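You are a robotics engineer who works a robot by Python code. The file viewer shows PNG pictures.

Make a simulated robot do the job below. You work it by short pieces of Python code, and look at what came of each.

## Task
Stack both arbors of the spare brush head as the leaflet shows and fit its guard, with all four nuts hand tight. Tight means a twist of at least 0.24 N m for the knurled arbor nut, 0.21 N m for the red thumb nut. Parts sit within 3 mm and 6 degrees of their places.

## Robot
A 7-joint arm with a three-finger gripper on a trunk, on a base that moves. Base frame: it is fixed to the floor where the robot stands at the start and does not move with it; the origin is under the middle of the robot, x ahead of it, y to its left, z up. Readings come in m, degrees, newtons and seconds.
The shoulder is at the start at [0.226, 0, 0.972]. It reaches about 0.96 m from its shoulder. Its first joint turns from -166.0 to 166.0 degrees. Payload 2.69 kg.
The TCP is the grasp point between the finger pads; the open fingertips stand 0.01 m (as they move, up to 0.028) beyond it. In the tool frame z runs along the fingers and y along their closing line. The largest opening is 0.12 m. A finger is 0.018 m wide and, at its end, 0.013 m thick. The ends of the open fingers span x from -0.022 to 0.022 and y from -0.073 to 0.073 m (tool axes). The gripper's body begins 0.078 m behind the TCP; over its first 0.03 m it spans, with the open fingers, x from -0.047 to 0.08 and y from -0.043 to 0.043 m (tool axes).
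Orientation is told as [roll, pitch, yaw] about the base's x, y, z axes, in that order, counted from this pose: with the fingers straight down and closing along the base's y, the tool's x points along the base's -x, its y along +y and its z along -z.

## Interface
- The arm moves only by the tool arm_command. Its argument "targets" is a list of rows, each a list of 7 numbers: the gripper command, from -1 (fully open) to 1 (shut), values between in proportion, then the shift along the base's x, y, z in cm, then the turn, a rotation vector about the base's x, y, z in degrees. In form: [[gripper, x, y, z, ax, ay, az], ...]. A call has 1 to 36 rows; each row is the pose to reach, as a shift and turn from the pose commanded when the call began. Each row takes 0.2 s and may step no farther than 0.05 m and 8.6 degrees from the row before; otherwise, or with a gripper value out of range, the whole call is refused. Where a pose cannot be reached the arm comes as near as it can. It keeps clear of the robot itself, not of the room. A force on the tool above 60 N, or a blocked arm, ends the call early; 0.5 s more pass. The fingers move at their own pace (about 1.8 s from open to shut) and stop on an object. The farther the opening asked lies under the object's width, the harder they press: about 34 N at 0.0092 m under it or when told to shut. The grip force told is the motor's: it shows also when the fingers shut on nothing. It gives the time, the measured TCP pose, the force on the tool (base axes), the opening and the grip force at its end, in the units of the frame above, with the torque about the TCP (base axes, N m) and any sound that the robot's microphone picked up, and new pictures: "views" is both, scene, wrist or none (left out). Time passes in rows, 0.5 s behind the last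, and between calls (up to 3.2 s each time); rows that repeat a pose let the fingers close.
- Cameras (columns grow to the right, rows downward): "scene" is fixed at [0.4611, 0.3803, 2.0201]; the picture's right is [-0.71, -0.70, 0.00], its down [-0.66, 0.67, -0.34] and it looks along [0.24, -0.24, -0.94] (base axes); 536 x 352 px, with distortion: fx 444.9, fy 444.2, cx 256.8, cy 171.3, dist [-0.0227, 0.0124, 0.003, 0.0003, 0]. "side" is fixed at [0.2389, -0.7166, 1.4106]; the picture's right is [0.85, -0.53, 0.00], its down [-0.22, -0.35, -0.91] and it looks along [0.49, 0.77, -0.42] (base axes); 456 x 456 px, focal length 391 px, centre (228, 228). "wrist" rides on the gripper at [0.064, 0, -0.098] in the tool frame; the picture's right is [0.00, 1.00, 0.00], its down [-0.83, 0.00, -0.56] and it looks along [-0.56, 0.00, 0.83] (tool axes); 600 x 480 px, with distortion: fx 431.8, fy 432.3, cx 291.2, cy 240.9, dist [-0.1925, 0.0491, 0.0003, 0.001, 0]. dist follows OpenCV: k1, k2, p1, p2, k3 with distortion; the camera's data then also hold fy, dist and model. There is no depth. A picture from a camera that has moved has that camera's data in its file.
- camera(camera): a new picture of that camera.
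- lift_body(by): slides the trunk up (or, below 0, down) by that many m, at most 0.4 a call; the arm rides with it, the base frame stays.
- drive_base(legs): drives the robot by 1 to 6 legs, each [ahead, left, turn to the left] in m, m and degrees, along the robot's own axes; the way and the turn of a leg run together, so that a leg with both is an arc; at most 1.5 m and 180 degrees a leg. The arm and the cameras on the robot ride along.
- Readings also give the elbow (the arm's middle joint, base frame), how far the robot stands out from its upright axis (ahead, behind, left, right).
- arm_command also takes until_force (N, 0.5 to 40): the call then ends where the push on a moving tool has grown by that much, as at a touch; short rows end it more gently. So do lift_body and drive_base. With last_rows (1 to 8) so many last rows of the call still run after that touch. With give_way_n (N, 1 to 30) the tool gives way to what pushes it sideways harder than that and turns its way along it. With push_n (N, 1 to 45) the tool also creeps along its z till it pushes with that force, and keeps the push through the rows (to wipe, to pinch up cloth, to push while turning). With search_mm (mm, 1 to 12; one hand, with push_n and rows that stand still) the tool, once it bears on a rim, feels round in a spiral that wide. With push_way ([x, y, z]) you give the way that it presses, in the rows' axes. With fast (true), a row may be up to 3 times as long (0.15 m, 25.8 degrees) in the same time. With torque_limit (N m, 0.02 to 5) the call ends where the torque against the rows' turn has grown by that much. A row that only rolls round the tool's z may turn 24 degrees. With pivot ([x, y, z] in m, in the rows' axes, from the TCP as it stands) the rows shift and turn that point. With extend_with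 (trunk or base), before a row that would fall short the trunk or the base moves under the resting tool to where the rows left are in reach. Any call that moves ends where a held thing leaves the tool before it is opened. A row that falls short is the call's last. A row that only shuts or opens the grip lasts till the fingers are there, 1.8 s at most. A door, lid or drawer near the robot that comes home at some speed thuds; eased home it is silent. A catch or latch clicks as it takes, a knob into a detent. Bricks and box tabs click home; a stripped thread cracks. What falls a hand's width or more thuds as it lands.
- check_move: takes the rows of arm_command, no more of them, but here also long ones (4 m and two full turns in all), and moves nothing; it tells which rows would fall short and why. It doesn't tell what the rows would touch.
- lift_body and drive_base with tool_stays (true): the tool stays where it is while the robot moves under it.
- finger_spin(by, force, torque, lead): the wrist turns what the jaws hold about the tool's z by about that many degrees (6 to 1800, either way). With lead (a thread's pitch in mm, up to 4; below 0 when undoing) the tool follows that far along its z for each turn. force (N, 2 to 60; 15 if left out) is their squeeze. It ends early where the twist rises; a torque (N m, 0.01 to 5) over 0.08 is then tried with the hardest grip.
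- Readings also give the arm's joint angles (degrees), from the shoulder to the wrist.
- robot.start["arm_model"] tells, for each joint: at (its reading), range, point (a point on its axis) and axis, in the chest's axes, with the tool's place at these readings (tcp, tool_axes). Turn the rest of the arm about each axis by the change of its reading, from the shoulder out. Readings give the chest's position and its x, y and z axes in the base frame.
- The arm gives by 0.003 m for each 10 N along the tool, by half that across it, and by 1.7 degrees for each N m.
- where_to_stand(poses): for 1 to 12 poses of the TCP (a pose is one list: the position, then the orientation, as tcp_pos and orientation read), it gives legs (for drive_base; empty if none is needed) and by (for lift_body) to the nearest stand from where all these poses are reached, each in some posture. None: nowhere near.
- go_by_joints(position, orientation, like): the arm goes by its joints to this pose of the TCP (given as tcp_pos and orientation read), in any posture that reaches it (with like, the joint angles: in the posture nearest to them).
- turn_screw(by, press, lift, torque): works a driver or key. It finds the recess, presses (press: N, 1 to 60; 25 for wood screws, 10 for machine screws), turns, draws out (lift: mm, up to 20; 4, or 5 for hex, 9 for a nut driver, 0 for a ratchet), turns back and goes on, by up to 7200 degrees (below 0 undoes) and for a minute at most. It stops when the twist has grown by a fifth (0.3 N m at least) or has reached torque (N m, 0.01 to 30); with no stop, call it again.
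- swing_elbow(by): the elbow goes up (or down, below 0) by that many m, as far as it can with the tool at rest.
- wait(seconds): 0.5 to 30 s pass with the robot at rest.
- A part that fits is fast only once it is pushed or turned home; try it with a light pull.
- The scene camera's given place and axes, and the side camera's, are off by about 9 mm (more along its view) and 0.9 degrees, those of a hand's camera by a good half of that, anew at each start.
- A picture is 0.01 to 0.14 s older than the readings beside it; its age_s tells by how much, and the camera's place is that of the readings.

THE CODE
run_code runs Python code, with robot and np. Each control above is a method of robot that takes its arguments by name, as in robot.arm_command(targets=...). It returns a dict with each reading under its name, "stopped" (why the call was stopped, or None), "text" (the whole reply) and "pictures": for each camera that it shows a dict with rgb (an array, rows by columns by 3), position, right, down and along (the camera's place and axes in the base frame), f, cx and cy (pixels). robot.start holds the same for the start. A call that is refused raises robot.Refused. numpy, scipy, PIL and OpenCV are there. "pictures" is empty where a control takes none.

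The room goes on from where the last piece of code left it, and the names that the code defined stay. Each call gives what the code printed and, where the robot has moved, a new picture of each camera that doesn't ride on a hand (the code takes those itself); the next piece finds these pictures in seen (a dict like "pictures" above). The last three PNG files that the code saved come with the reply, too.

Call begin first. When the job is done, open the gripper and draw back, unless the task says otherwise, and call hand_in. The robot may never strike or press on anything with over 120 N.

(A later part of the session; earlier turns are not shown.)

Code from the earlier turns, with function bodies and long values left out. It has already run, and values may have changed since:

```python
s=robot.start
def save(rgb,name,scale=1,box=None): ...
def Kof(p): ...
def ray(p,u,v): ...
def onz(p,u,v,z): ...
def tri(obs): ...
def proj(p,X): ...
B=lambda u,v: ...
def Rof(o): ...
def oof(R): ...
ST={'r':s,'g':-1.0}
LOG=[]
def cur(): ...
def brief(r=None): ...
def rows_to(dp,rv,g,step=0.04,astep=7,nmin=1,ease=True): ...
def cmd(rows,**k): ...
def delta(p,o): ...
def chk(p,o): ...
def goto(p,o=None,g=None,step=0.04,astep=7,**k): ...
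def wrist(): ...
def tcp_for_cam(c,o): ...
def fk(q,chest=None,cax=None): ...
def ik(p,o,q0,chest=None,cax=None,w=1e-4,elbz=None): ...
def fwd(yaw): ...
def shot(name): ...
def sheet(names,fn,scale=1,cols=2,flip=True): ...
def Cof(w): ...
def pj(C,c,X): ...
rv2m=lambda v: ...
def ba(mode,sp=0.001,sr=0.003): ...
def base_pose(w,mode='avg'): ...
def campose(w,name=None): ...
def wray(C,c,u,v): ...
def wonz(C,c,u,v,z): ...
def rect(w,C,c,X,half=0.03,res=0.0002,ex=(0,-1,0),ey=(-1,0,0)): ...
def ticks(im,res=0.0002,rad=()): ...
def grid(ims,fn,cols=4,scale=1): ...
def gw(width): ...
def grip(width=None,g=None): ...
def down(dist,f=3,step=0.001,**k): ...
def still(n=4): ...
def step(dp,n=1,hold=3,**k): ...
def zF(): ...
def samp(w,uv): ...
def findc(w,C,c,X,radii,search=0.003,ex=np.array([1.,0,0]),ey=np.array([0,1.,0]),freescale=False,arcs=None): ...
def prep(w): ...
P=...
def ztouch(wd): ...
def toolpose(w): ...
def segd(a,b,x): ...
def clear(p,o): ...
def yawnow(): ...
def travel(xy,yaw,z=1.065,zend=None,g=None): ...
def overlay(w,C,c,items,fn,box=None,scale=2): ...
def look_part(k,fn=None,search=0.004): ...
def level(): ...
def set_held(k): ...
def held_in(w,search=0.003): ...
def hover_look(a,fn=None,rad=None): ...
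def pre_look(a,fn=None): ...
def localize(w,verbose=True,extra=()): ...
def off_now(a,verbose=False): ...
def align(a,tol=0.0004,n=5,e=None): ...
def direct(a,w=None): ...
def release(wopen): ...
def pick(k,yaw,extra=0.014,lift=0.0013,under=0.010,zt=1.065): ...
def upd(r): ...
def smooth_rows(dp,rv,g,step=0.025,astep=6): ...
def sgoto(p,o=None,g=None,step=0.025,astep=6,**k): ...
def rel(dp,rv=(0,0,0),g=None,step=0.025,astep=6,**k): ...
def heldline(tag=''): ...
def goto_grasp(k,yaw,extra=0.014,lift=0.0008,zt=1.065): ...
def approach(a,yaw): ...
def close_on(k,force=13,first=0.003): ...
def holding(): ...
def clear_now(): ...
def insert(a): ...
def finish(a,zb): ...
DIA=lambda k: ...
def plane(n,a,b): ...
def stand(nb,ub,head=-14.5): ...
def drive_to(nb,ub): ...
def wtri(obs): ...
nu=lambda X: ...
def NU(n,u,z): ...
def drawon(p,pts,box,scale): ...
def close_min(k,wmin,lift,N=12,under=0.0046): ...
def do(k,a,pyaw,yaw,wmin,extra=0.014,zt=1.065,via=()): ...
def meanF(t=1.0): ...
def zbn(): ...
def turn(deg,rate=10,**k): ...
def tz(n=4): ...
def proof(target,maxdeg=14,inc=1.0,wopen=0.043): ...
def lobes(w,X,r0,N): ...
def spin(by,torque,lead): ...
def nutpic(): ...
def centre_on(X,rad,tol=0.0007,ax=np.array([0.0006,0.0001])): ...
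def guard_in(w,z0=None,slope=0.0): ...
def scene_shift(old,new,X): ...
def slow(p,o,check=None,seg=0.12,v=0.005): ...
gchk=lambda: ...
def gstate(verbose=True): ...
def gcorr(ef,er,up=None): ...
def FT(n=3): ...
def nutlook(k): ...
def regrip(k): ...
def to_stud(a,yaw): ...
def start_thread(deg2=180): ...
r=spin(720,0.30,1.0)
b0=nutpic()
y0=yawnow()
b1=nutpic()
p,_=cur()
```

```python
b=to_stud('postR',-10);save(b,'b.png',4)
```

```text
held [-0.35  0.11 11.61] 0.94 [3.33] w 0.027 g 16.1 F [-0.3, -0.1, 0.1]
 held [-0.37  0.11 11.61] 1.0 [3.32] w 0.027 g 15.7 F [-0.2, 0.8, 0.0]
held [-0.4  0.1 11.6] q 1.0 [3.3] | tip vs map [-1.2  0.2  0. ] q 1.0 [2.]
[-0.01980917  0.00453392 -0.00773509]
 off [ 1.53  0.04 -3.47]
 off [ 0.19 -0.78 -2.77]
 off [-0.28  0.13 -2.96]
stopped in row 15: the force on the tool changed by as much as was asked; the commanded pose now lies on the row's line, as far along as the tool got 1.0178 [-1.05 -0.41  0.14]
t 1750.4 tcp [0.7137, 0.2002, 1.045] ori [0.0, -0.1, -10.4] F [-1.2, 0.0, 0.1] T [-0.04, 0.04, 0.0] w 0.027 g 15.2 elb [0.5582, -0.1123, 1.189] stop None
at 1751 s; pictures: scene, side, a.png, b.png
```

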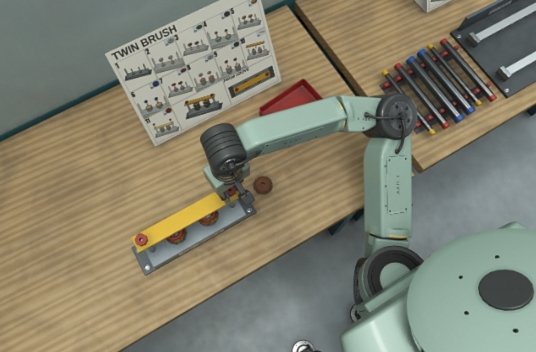

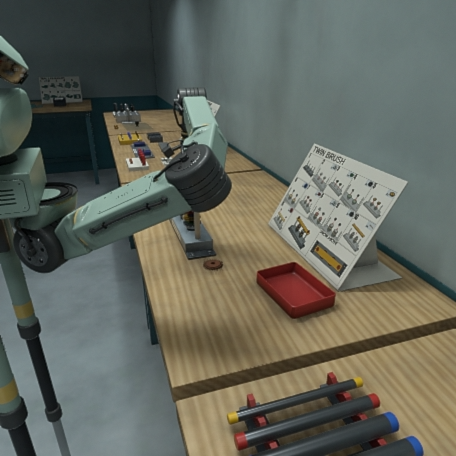

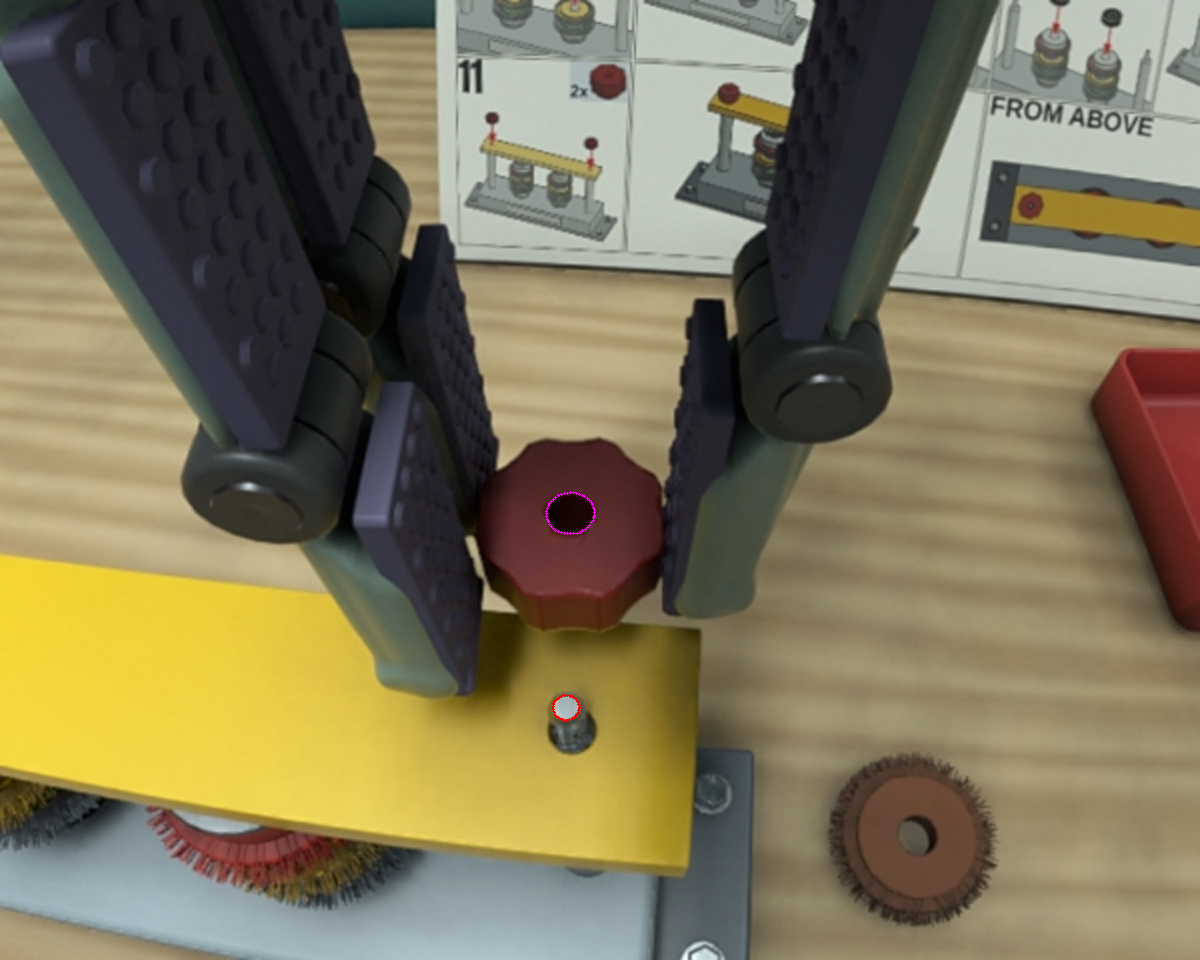

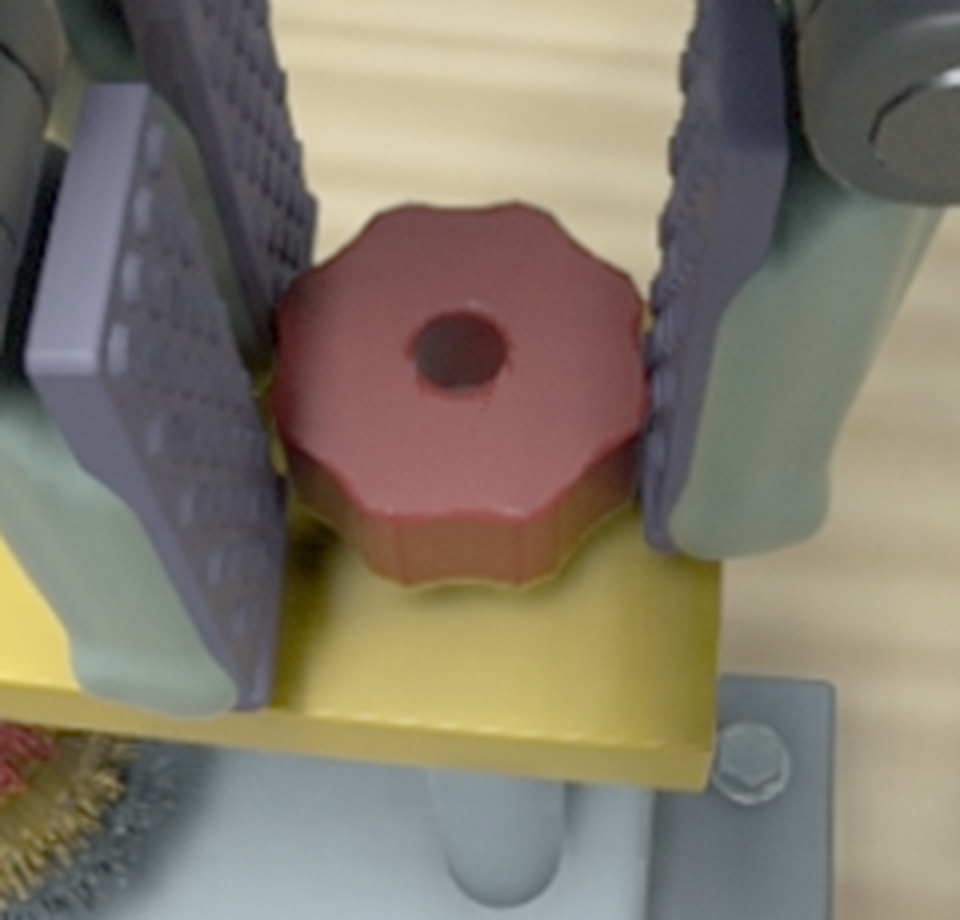

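```python
r,F=start_thread();assert r['stopped']
step([F[0]/6700,F[1]/6700,0],hold=1);print(meanF(),zbn())
r=spin(1000,0.08,1.0);print(r['stopped'])
if r['stopped'] is None: r=spin(500,0.08,1.0);print(r['stopped'])
save(nutpic(),'b.png',4)
```

```text
t 1753.3 tcp [0.7152, 0.2013, 1.0454] ori [0.1, 0.2, -70.2] F [-2.2, 1.8, 3.6] T [-0.03, 0.03, 0.03] w 0.027 g 15.1 elb [0.5238, -0.1049, 1.2437] stop None
1.0178
t 1758.3 tcp [0.7154, 0.2002, 1.0453] ori [-0.2, 0.1, 109.5] F [1.4, -1.5, 3.6] T [0.0, 0.0, 0.03] w 0.027 g 15.8 elb [0.5171, -0.103, 1.2524] stop None
1.0178 [40.9, 125.0, -72.9, 110.7, -51.8, 91.2, 131.7]
[ 4.21  1.11 -1.56] 1.0176
stopped in row 4: the force on the tool changed by as much as was asked; the commanded pose now lies on the row's line, as far along as the tool got [0.9, -0.1, -0.1] 1.0177
[ 1.8  -1.25  0.36]
[-0.21 -0.44 -0.14] 1.0176
['orientation: [0.4, 0.8, -170.7]', 'width: 0.0408', 'joint angles: [36.7, 114.3, -67.4, 111.5, -59.6, 99.8, 58.8]', 'fingers rolled: 1000.0', 'strokes: 7'] 1.0144
None
['orientation: [1.1, 0.6, -101.8]', 'width: 0.0403', 'joint angles: [29.9, 100.4, -59.0, 112.0, -68.1, 113.1, -3.2]', 'fingers rolled: 155.0', 'strokes: 4', 'stopped: the twist at the wrist rose to the torque asked for'] 1.0133
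the twist at the wrist rose to the torque asked for
at 1851 s; pictures: scene, side, b.png
```

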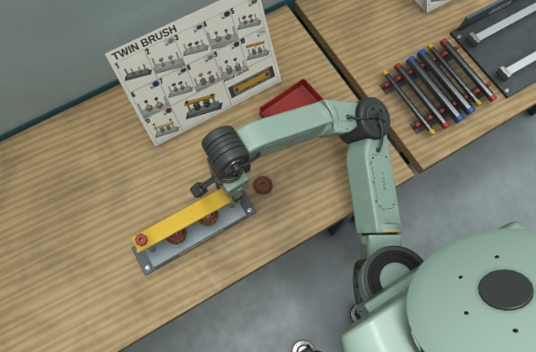

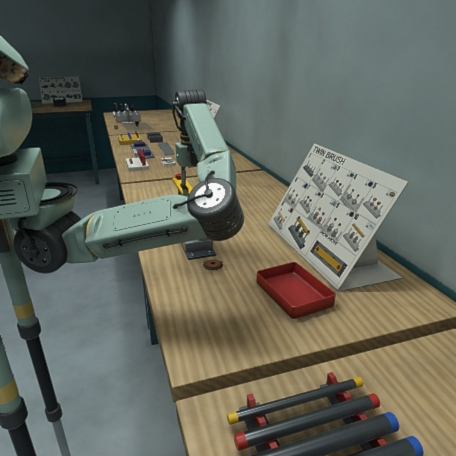

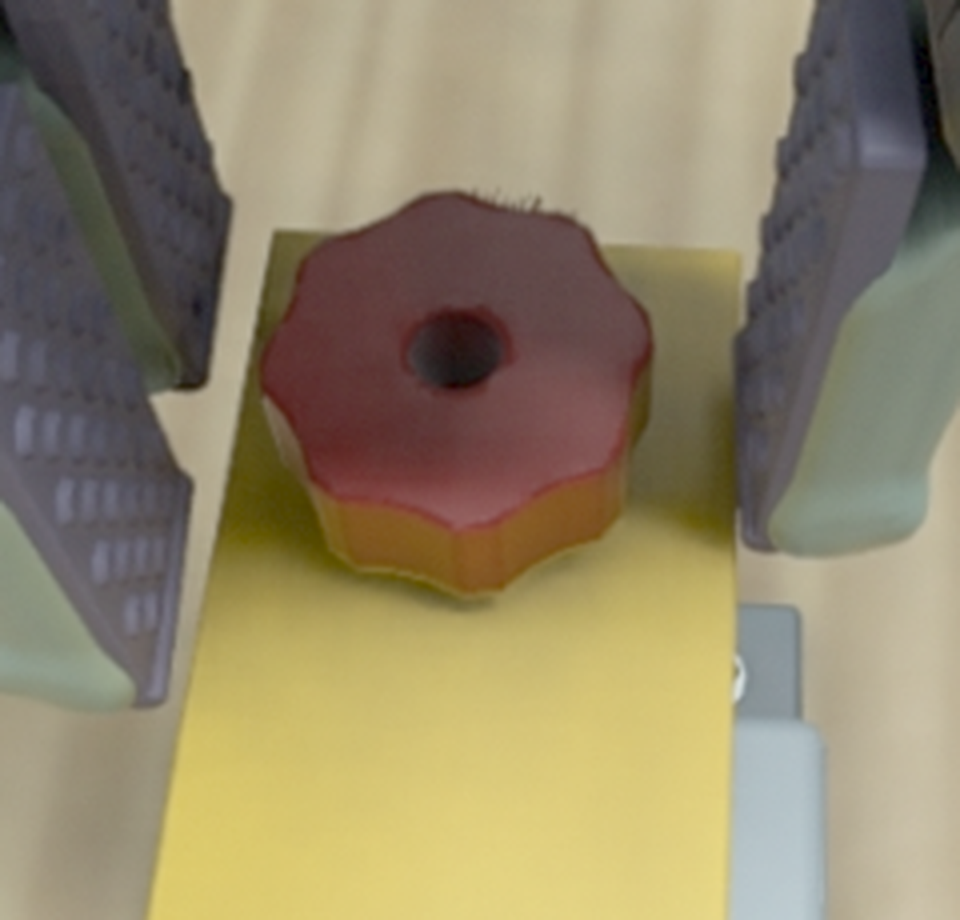

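```python
rel([0,0,0.002],level()+np.array([0,0,-18.]));TOP=lambda a:np.array([*P[a][:2],1.0306])
centre_on(TOP('postR'),[0.0033],tol=0.0006);print(zbn())
def tighten(target,maxdeg=60,inc=3.0):
    t0=tz();grip(g=1.0);still(1);print('grip',ST['r']['width'],ST['r']['grip_force'],'F',ST['r']['force'],'tz open',round(t0,3),'yaw',yawnow())
    tot=0;hist=[]
    while tot<maxdeg:
        r=cmd([[1,0,0,0,0,0,-inc*x] for x in(0.33,0.67,1)]);tot+=inc;a=r['wrist_torque'][2]
        b=[upd(robot.wait(seconds=0.5))['wrist_torque'][2] for i in range(3)]
        print(' ',tot,'yaw',yawnow(),'twist',a,b,'w',ST['r']['width'],'F',ST['r']['force']);hist.append(np.mean([a,*b]))
        if len(hist)>1 and np.mean(hist[-2:])>=target or hist[-1]>=target+0.04: break
    return hist
b0=nutpic();y0=yawnow();h=tighten(0.28,45);grip(0.040);b1=nutpic();print(y0,yawnow());grid([b0,b1],'c.png',2,3)
```

```text
centre [ 1.   0.9 13.3] 0.57
 centre [ 1.9  0.3 12.6] 0.78
 centre [ 0.5  0.1 13.5] 0.74
1.0159
grip 0.0273 34.0 F [-3.0, 1.7, -0.3] tz open -0.005 yaw -119.7
  3.0 yaw -122.7 twist 0.09 [0.05, 0.07, 0.04] w 0.0273 F [-5.2, -0.8, 1.9]
  6.0 yaw -125.6 twist 0.08 [0.08, 0.09, 0.01] w 0.0273 F [-3.6, 2.3, 0.6]
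  9.0 yaw -128.8 twist 0.12 [0.08, 0.06, 0.01] w 0.0273 F [-3.0, 2.6, 3.5]
  12.0 yaw -131.6 twist 0.14 [0.05, 0.03, 0.06] w 0.0273 F [-2.5, 1.7, 2.2]
  15.0 yaw -134.8 twist 0.14 [0.05, 0.04, 0.04] w 0.0273 F [-4.9, -0.2, -0.4]
  18.0 yaw -137.7 twist 0.14 [0.07, 0.04, 0.06] w 0.0273 F [-4.9, -0.4, 0.5]
  21.0 yaw -140.6 twist 0.11 [0.09, 0.08, 0.0] w 0.0273 F [-0.1, 0.5, 0.4]
  24.0 yaw -143.6 twist 0.14 [0.11, 0.05, 0.02] w 0.0273 F [-1.8, 2.6, 0.1]
  27.0 yaw -146.8 twist 0.18 [0.09, 0.07, 0.02] w 0.0273 F [-3.0, 1.6, 0.1]
  30.0 yaw -149.7 twist 0.18 [0.07, 0.09, 0.01] w 0.0273 F [-0.3, -0.5, -0.6]
  33.0 yaw -152.6 twist 0.16 [0.1, 0.08, 0.03] w 0.0273 F [0.9, -0.2, -0.5]
  36.0 yaw -155.4 twist 0.19 [0.09, 0.02, 0.04] w 0.0273 F [0.1, 0.1, -0.2]
  39.0 yaw -158.4 twist 0.22 [0.13, 0.06, 0.01] w 0.0273 F [-1.9, -2.5, -0.4]
  42.0 yaw -161.6 twist 0.18 [0.15, 0.1, 0.1] w 0.0273 F [0.7, 1.2, 0.5]
  45.0 yaw -164.6 twist 0.24 [0.14, 0.09, 0.01] w 0.0273 F [0.8, 0.1, 0.4]
-119.7 -164.6
at 1895 s; pictures: scene, side, c.png
```

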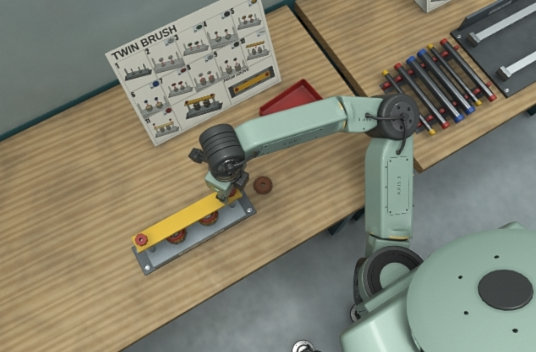

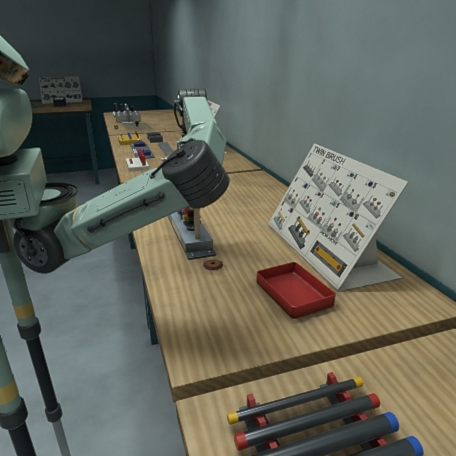

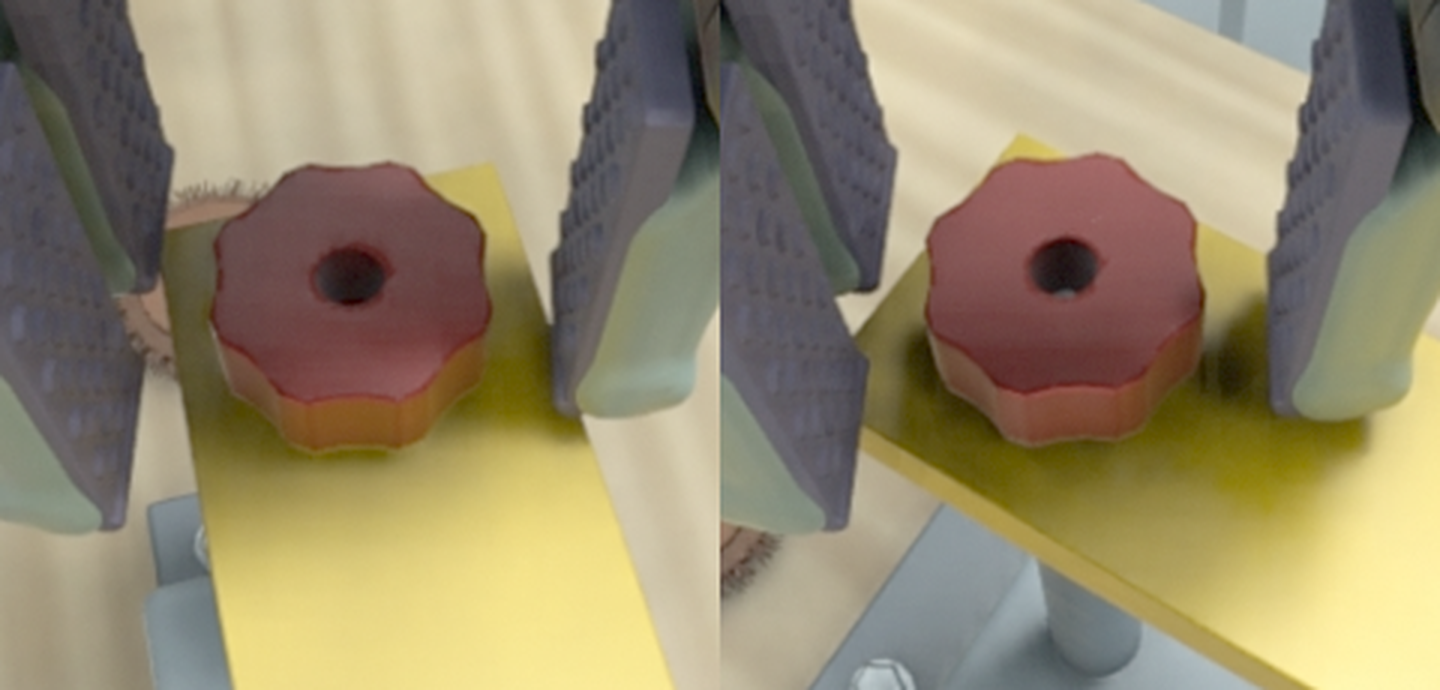

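```python
def tighten(target,maxdeg=45,inc=3.0):
    t0=tz();grip(g=1.0);still(1);print('grip',ST['r']['width'],ST['r']['grip_force'],'F',ST['r']['force'],'tz open',round(t0,3),'yaw',yawnow())
    tot=0;hist=[]
    while tot<maxdeg:
        r=cmd([[1,0,0,0,0,0,-inc*x] for x in(0.33,0.67,1)]);tot+=inc;a=r['wrist_torque'][2]
        b=[upd(robot.wait(seconds=0.5))['wrist_torque'][2] for i in range(3)]
        print(' ',tot,'yaw',yawnow(),'twist',a,b,'w',ST['r']['width'],'F',ST['r']['force']);hist.append(a)
        if (len(hist)>2 and np.mean(hist[-3:])>=target) or (len(hist)>1 and np.mean(hist[-2:])>=target+0.02) or a>=target+0.08: break
    return hist
b0=nutpic();y0=yawnow();h=tighten(0.29,42);grip(0.040);b1=nutpic();print(y0,yawnow());grid([b0,b1],'c.png',2,3)
```

```text
grip 0.0271 33.8 F [0.0, -0.4, -0.2] tz open -0.008 yaw -164.5
  3.0 yaw -167.4 twist 0.22 [0.11, 0.05, 0.05] w 0.0271 F [0.0, -0.2, -0.3]
  6.0 yaw -170.7 twist 0.28 [0.13, 0.04, 0.09] w 0.0271 F [0.2, -1.0, 1.0]
  9.0 yaw -173.5 twist 0.26 [0.2, 0.14, 0.07] w 0.0271 F [0.4, -0.3, 0.1]
  12.0 yaw -176.6 twist 0.27 [0.14, 0.12, 0.07] w 0.0271 F [-0.4, -0.6, 0.7]
  15.0 yaw -179.7 twist 0.25 [0.21, 0.14, 0.11] w 0.0271 F [2.1, -2.4, 0.2]
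  18.0 yaw 177.4 twist 0.27 [0.18, 0.14, 0.13] w 0.0271 F [-2.2, -2.8, 0.6]
  21.0 yaw 174.3 twist 0.29 [0.16, 0.09, 0.09] w 0.0271 F [0.3, -4.5, 0.0]
  24.0 yaw 171.4 twist 0.26 [0.12, 0.11, 0.09] w 0.0271 F [0.4, -3.8, 0.7]
  27.0 yaw 168.3 twist 0.32 [0.18, 0.16, 0.07] w 0.0271 F [2.0, -2.1, 0.7]
-164.6 168.4
at 1920 s; pictures: scene, side, c.png
```

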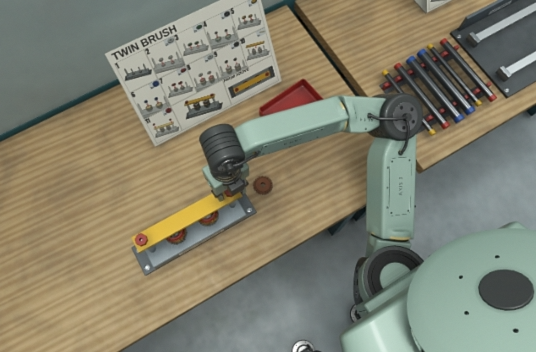

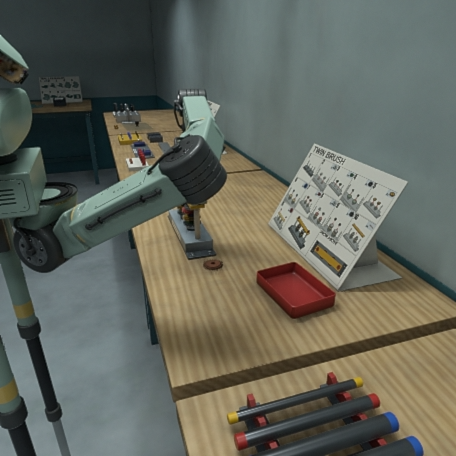

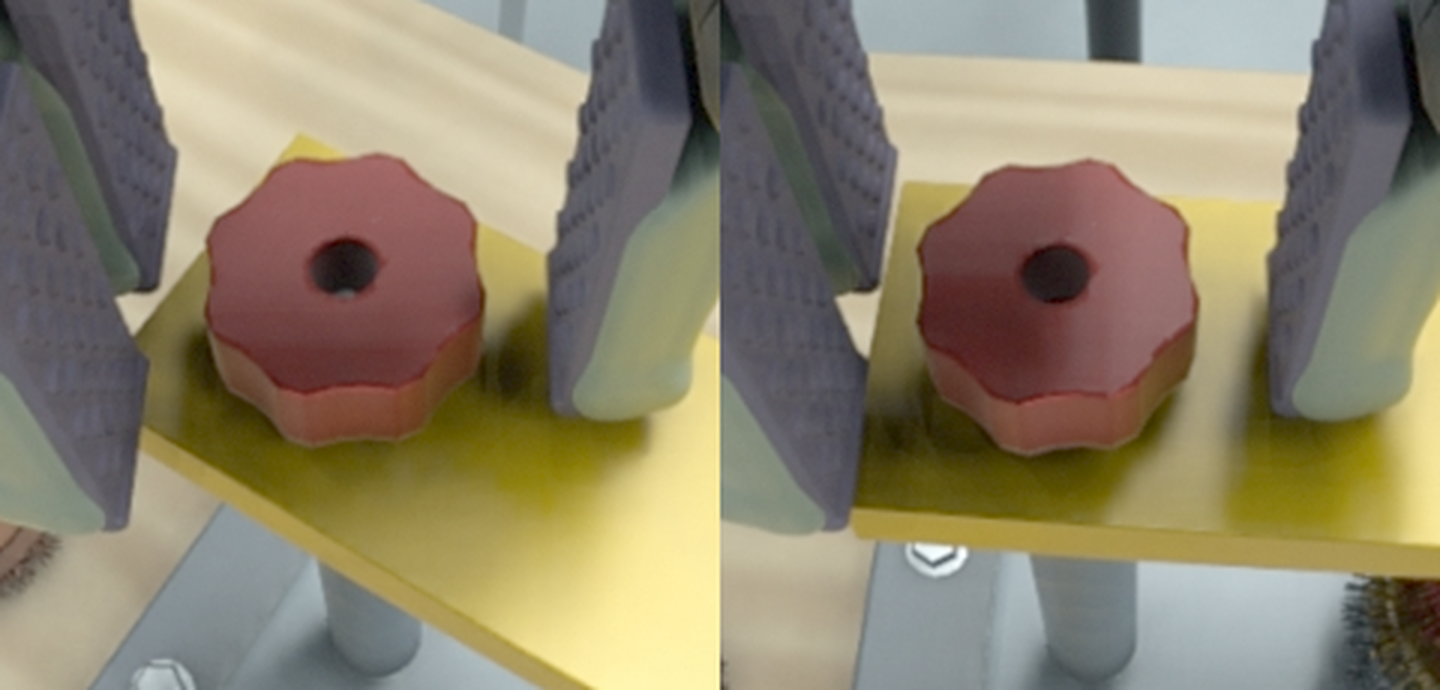

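```python
p,_=cur();sgoto([p[0],p[1],1.08])
sgoto([*P['postL'][:2],1.08],[0,0,154],g=gw(0.041));sgoto([*P['postL'][:2],1.063],[0,0,154],step=0.008)
centre_on(TOP('postL'),[0.0033]);p,_=cur();rel([0,0,1.0432-p[2]],level(),step=0.005);centre_on(TOP('postL'),[0.0033],tol=0.0006);print(zbn(),ST['r']['joint angles'])
b0=nutpic();y0=yawnow();h=tighten(0.29,36);grip(0.040);b1=nutpic();print(y0,yawnow());grid([b0,b1],'c.png',2,3)
```

```text
centre [ 0.2  0.5 31.9] 0.94
 centre [ 2.   0.1 10.8] 1.0
 centre [-0.4  0.1 11.9] 1.0
 centre [ 0.3  0.4 12.3] 1.0
1.0146 [-3.9, 116.6, -83.4, 80.9, -64.5, 99.8, 99.9]
grip 0.0269 33.9 F [-0.1, -0.5, 0.3] tz open 0.01 yaw 154.3
  3.0 yaw 151.3 twist 0.36 [0.16, 0.12, 0.07] w 0.0269 F [-0.9, -0.2, 1.1]
  6.0 yaw 148.4 twist 0.34 [0.19, 0.11, 0.1] w 0.0269 F [0.5, -0.7, -0.1]
154.1 148.2
at 1940 s; pictures: scene, side, c.png
```

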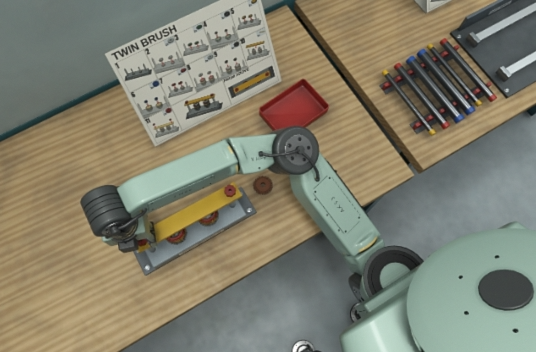

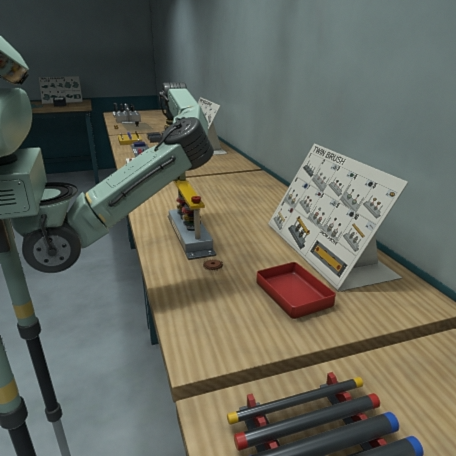

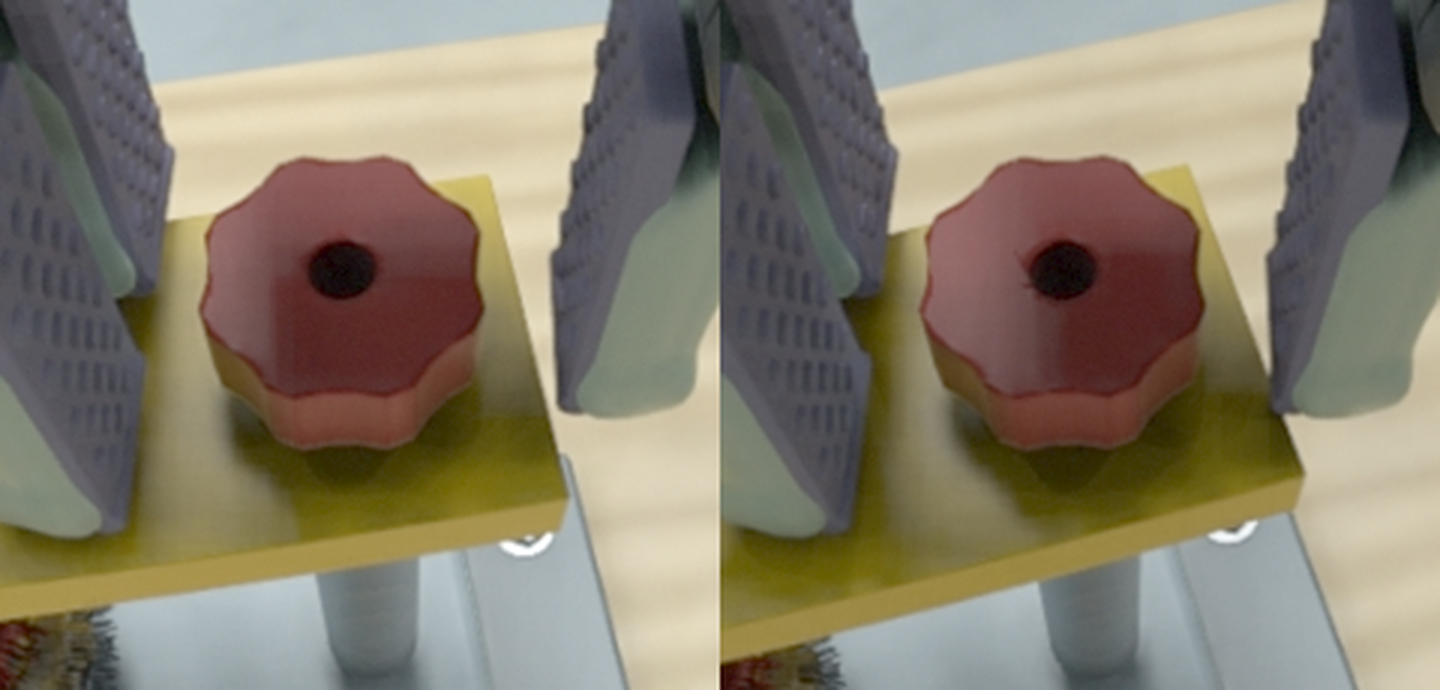

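```python
p,_=cur();sgoto([p[0],p[1],1.09])
sgoto(NU(0.785,0.488,1.09),[0,0,165.3]);grip(g=-1)
sgoto(NU(0.79,0.488,1.03),[0,-15,165.3]);sgoto(NU(0.785,0.488,1.0),[0,-30,165.3]);brief()
w=shot('final_side');save((255*(w['rgb'][::-1,::-1]/255.)**0.8),'a.png',2.4)
sgoto(NU(0.79,0.488,1.04),[0,-15,165.3]);sgoto(NU(0.76,0.488,1.11),[0,0,165.3]);sgoto(NU(0.66,0.488,1.12),[0,0,165.3])
w=shot('final_top');C,c=campose(w);its=[]
for a in('postL','postR'):
    f=findc(w,C,c,TOP(a),[0.0033],0.003)
    if f: print(a,((f[0]-TOP(a))*1000).round(1),f[1])
save(w['rgb'][::-1,::-1],'b.png',2)
```

```text
t 1948.2 tcp [0.8815, 0.2763, 1.0011] ori [0.1, -30.5, 165.3] F [0.2, -0.1, 0.0] T [0.02, 0.0, 0.0] w 0.1199 g 0.1 elb [0.6648, 0.1118, 1.1608] stop None
postL [-0.5 -0.9  0. ] 1.0
postR [-0.2  0.2  0. ] 1.0
at 1954 s; pictures: scene, side, a.png, b.png
```

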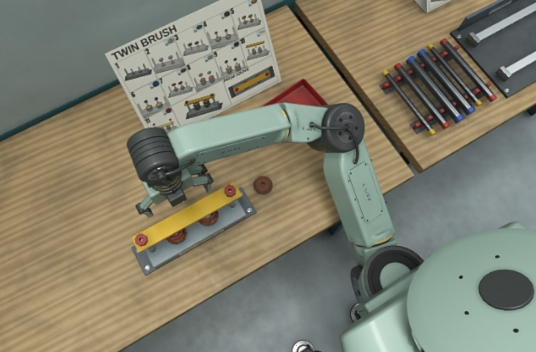

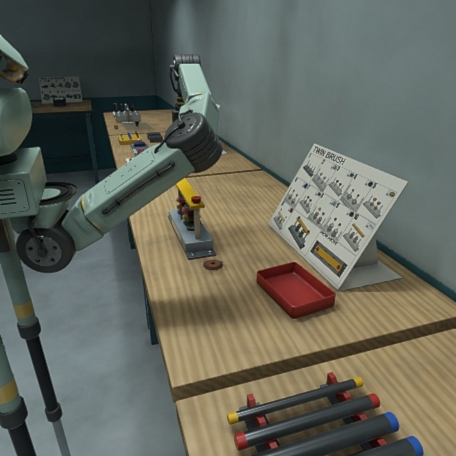

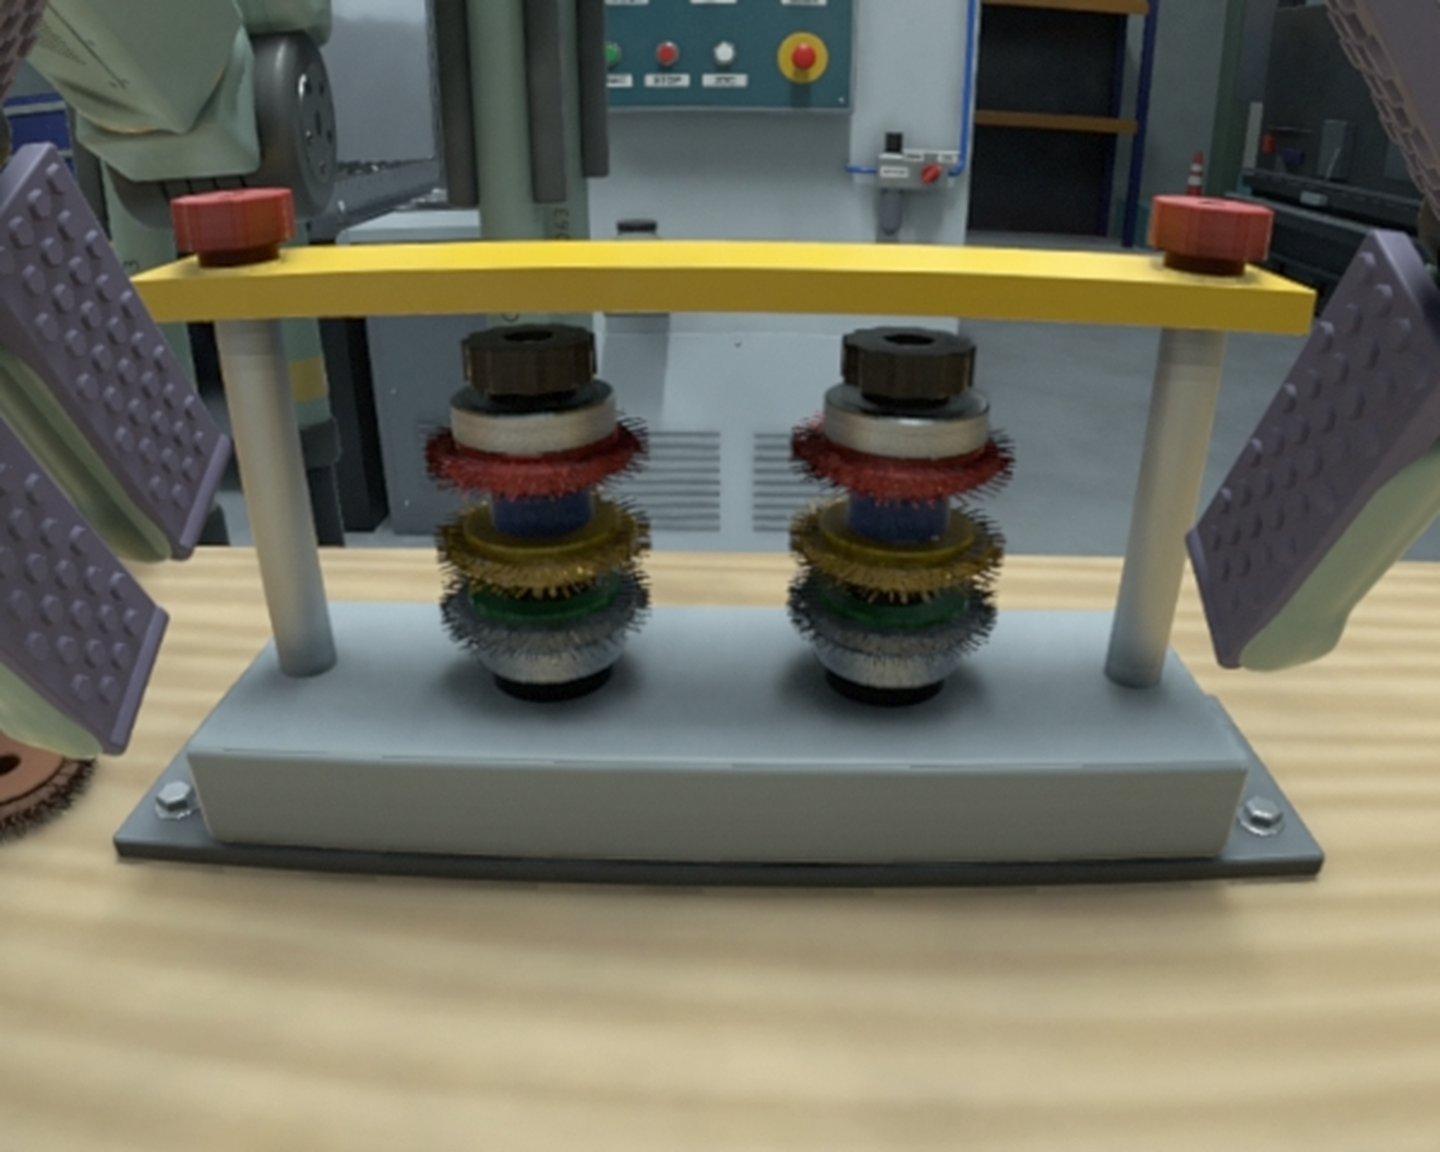

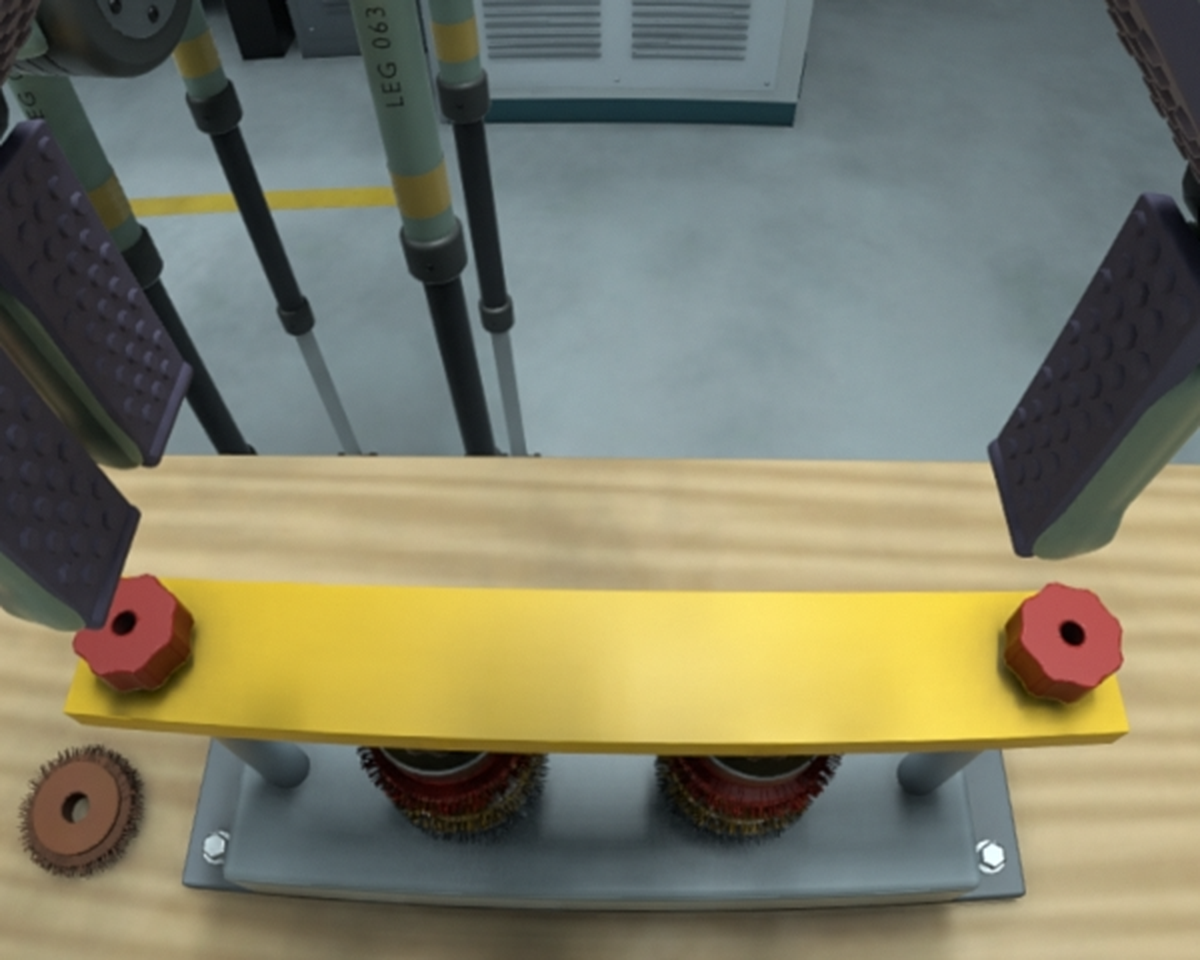

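```python
sgoto(NU(0.58,0.42,1.12),[0,0,-130])
r=upd(robot.drive_base(legs=[[-0.25,0,0]]));brief()
a=np.asarray(s['pictures']['scene']['rgb']);b=np.asarray(robot.camera(camera='scene')['pictures']['scene']['rgb'])
d=np.clip(np.abs(a.astype(int)-b.astype(int))*3,0,255).astype(np.uint8)
grid([a,b,d],'a.png',2,1.5)
```

```text
t 1959.3 tcp [0.4242, 0.322, 1.1215] ori [-0.2, 0.4, -130.3] F [0.0, 0.2, 0.7] T [-0.02, -0.01, 0.02] w 0.1199 g 0.1 elb [0.3547, 0.0042, 1.1997] stop None
at 1959 s; pictures: scene, side, a.png
```

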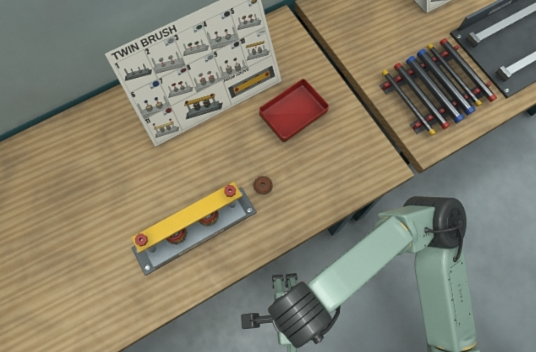

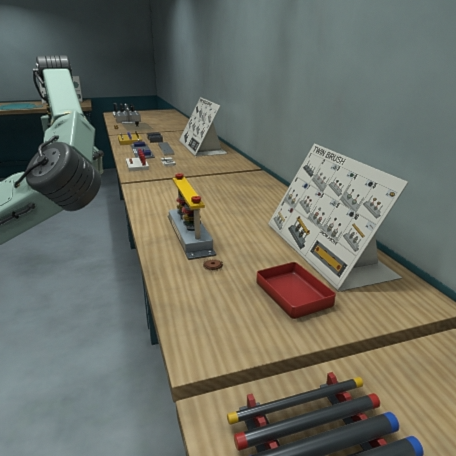

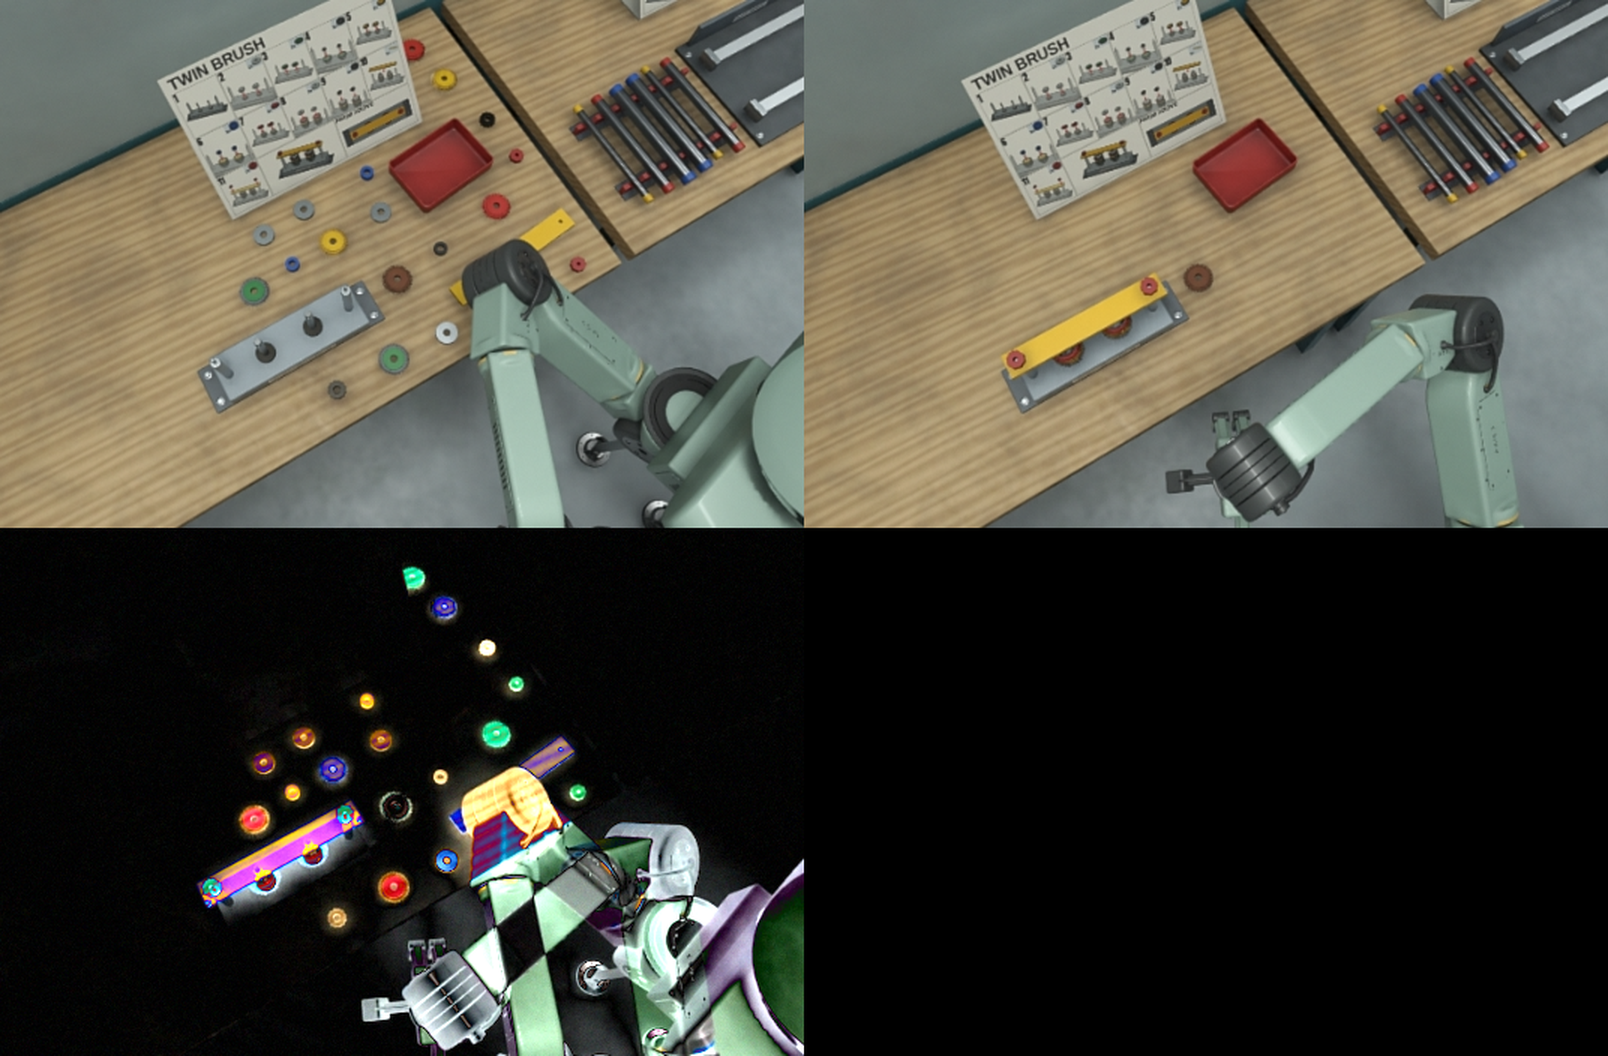

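Request:
hand_in()

```text
Handed in.
```

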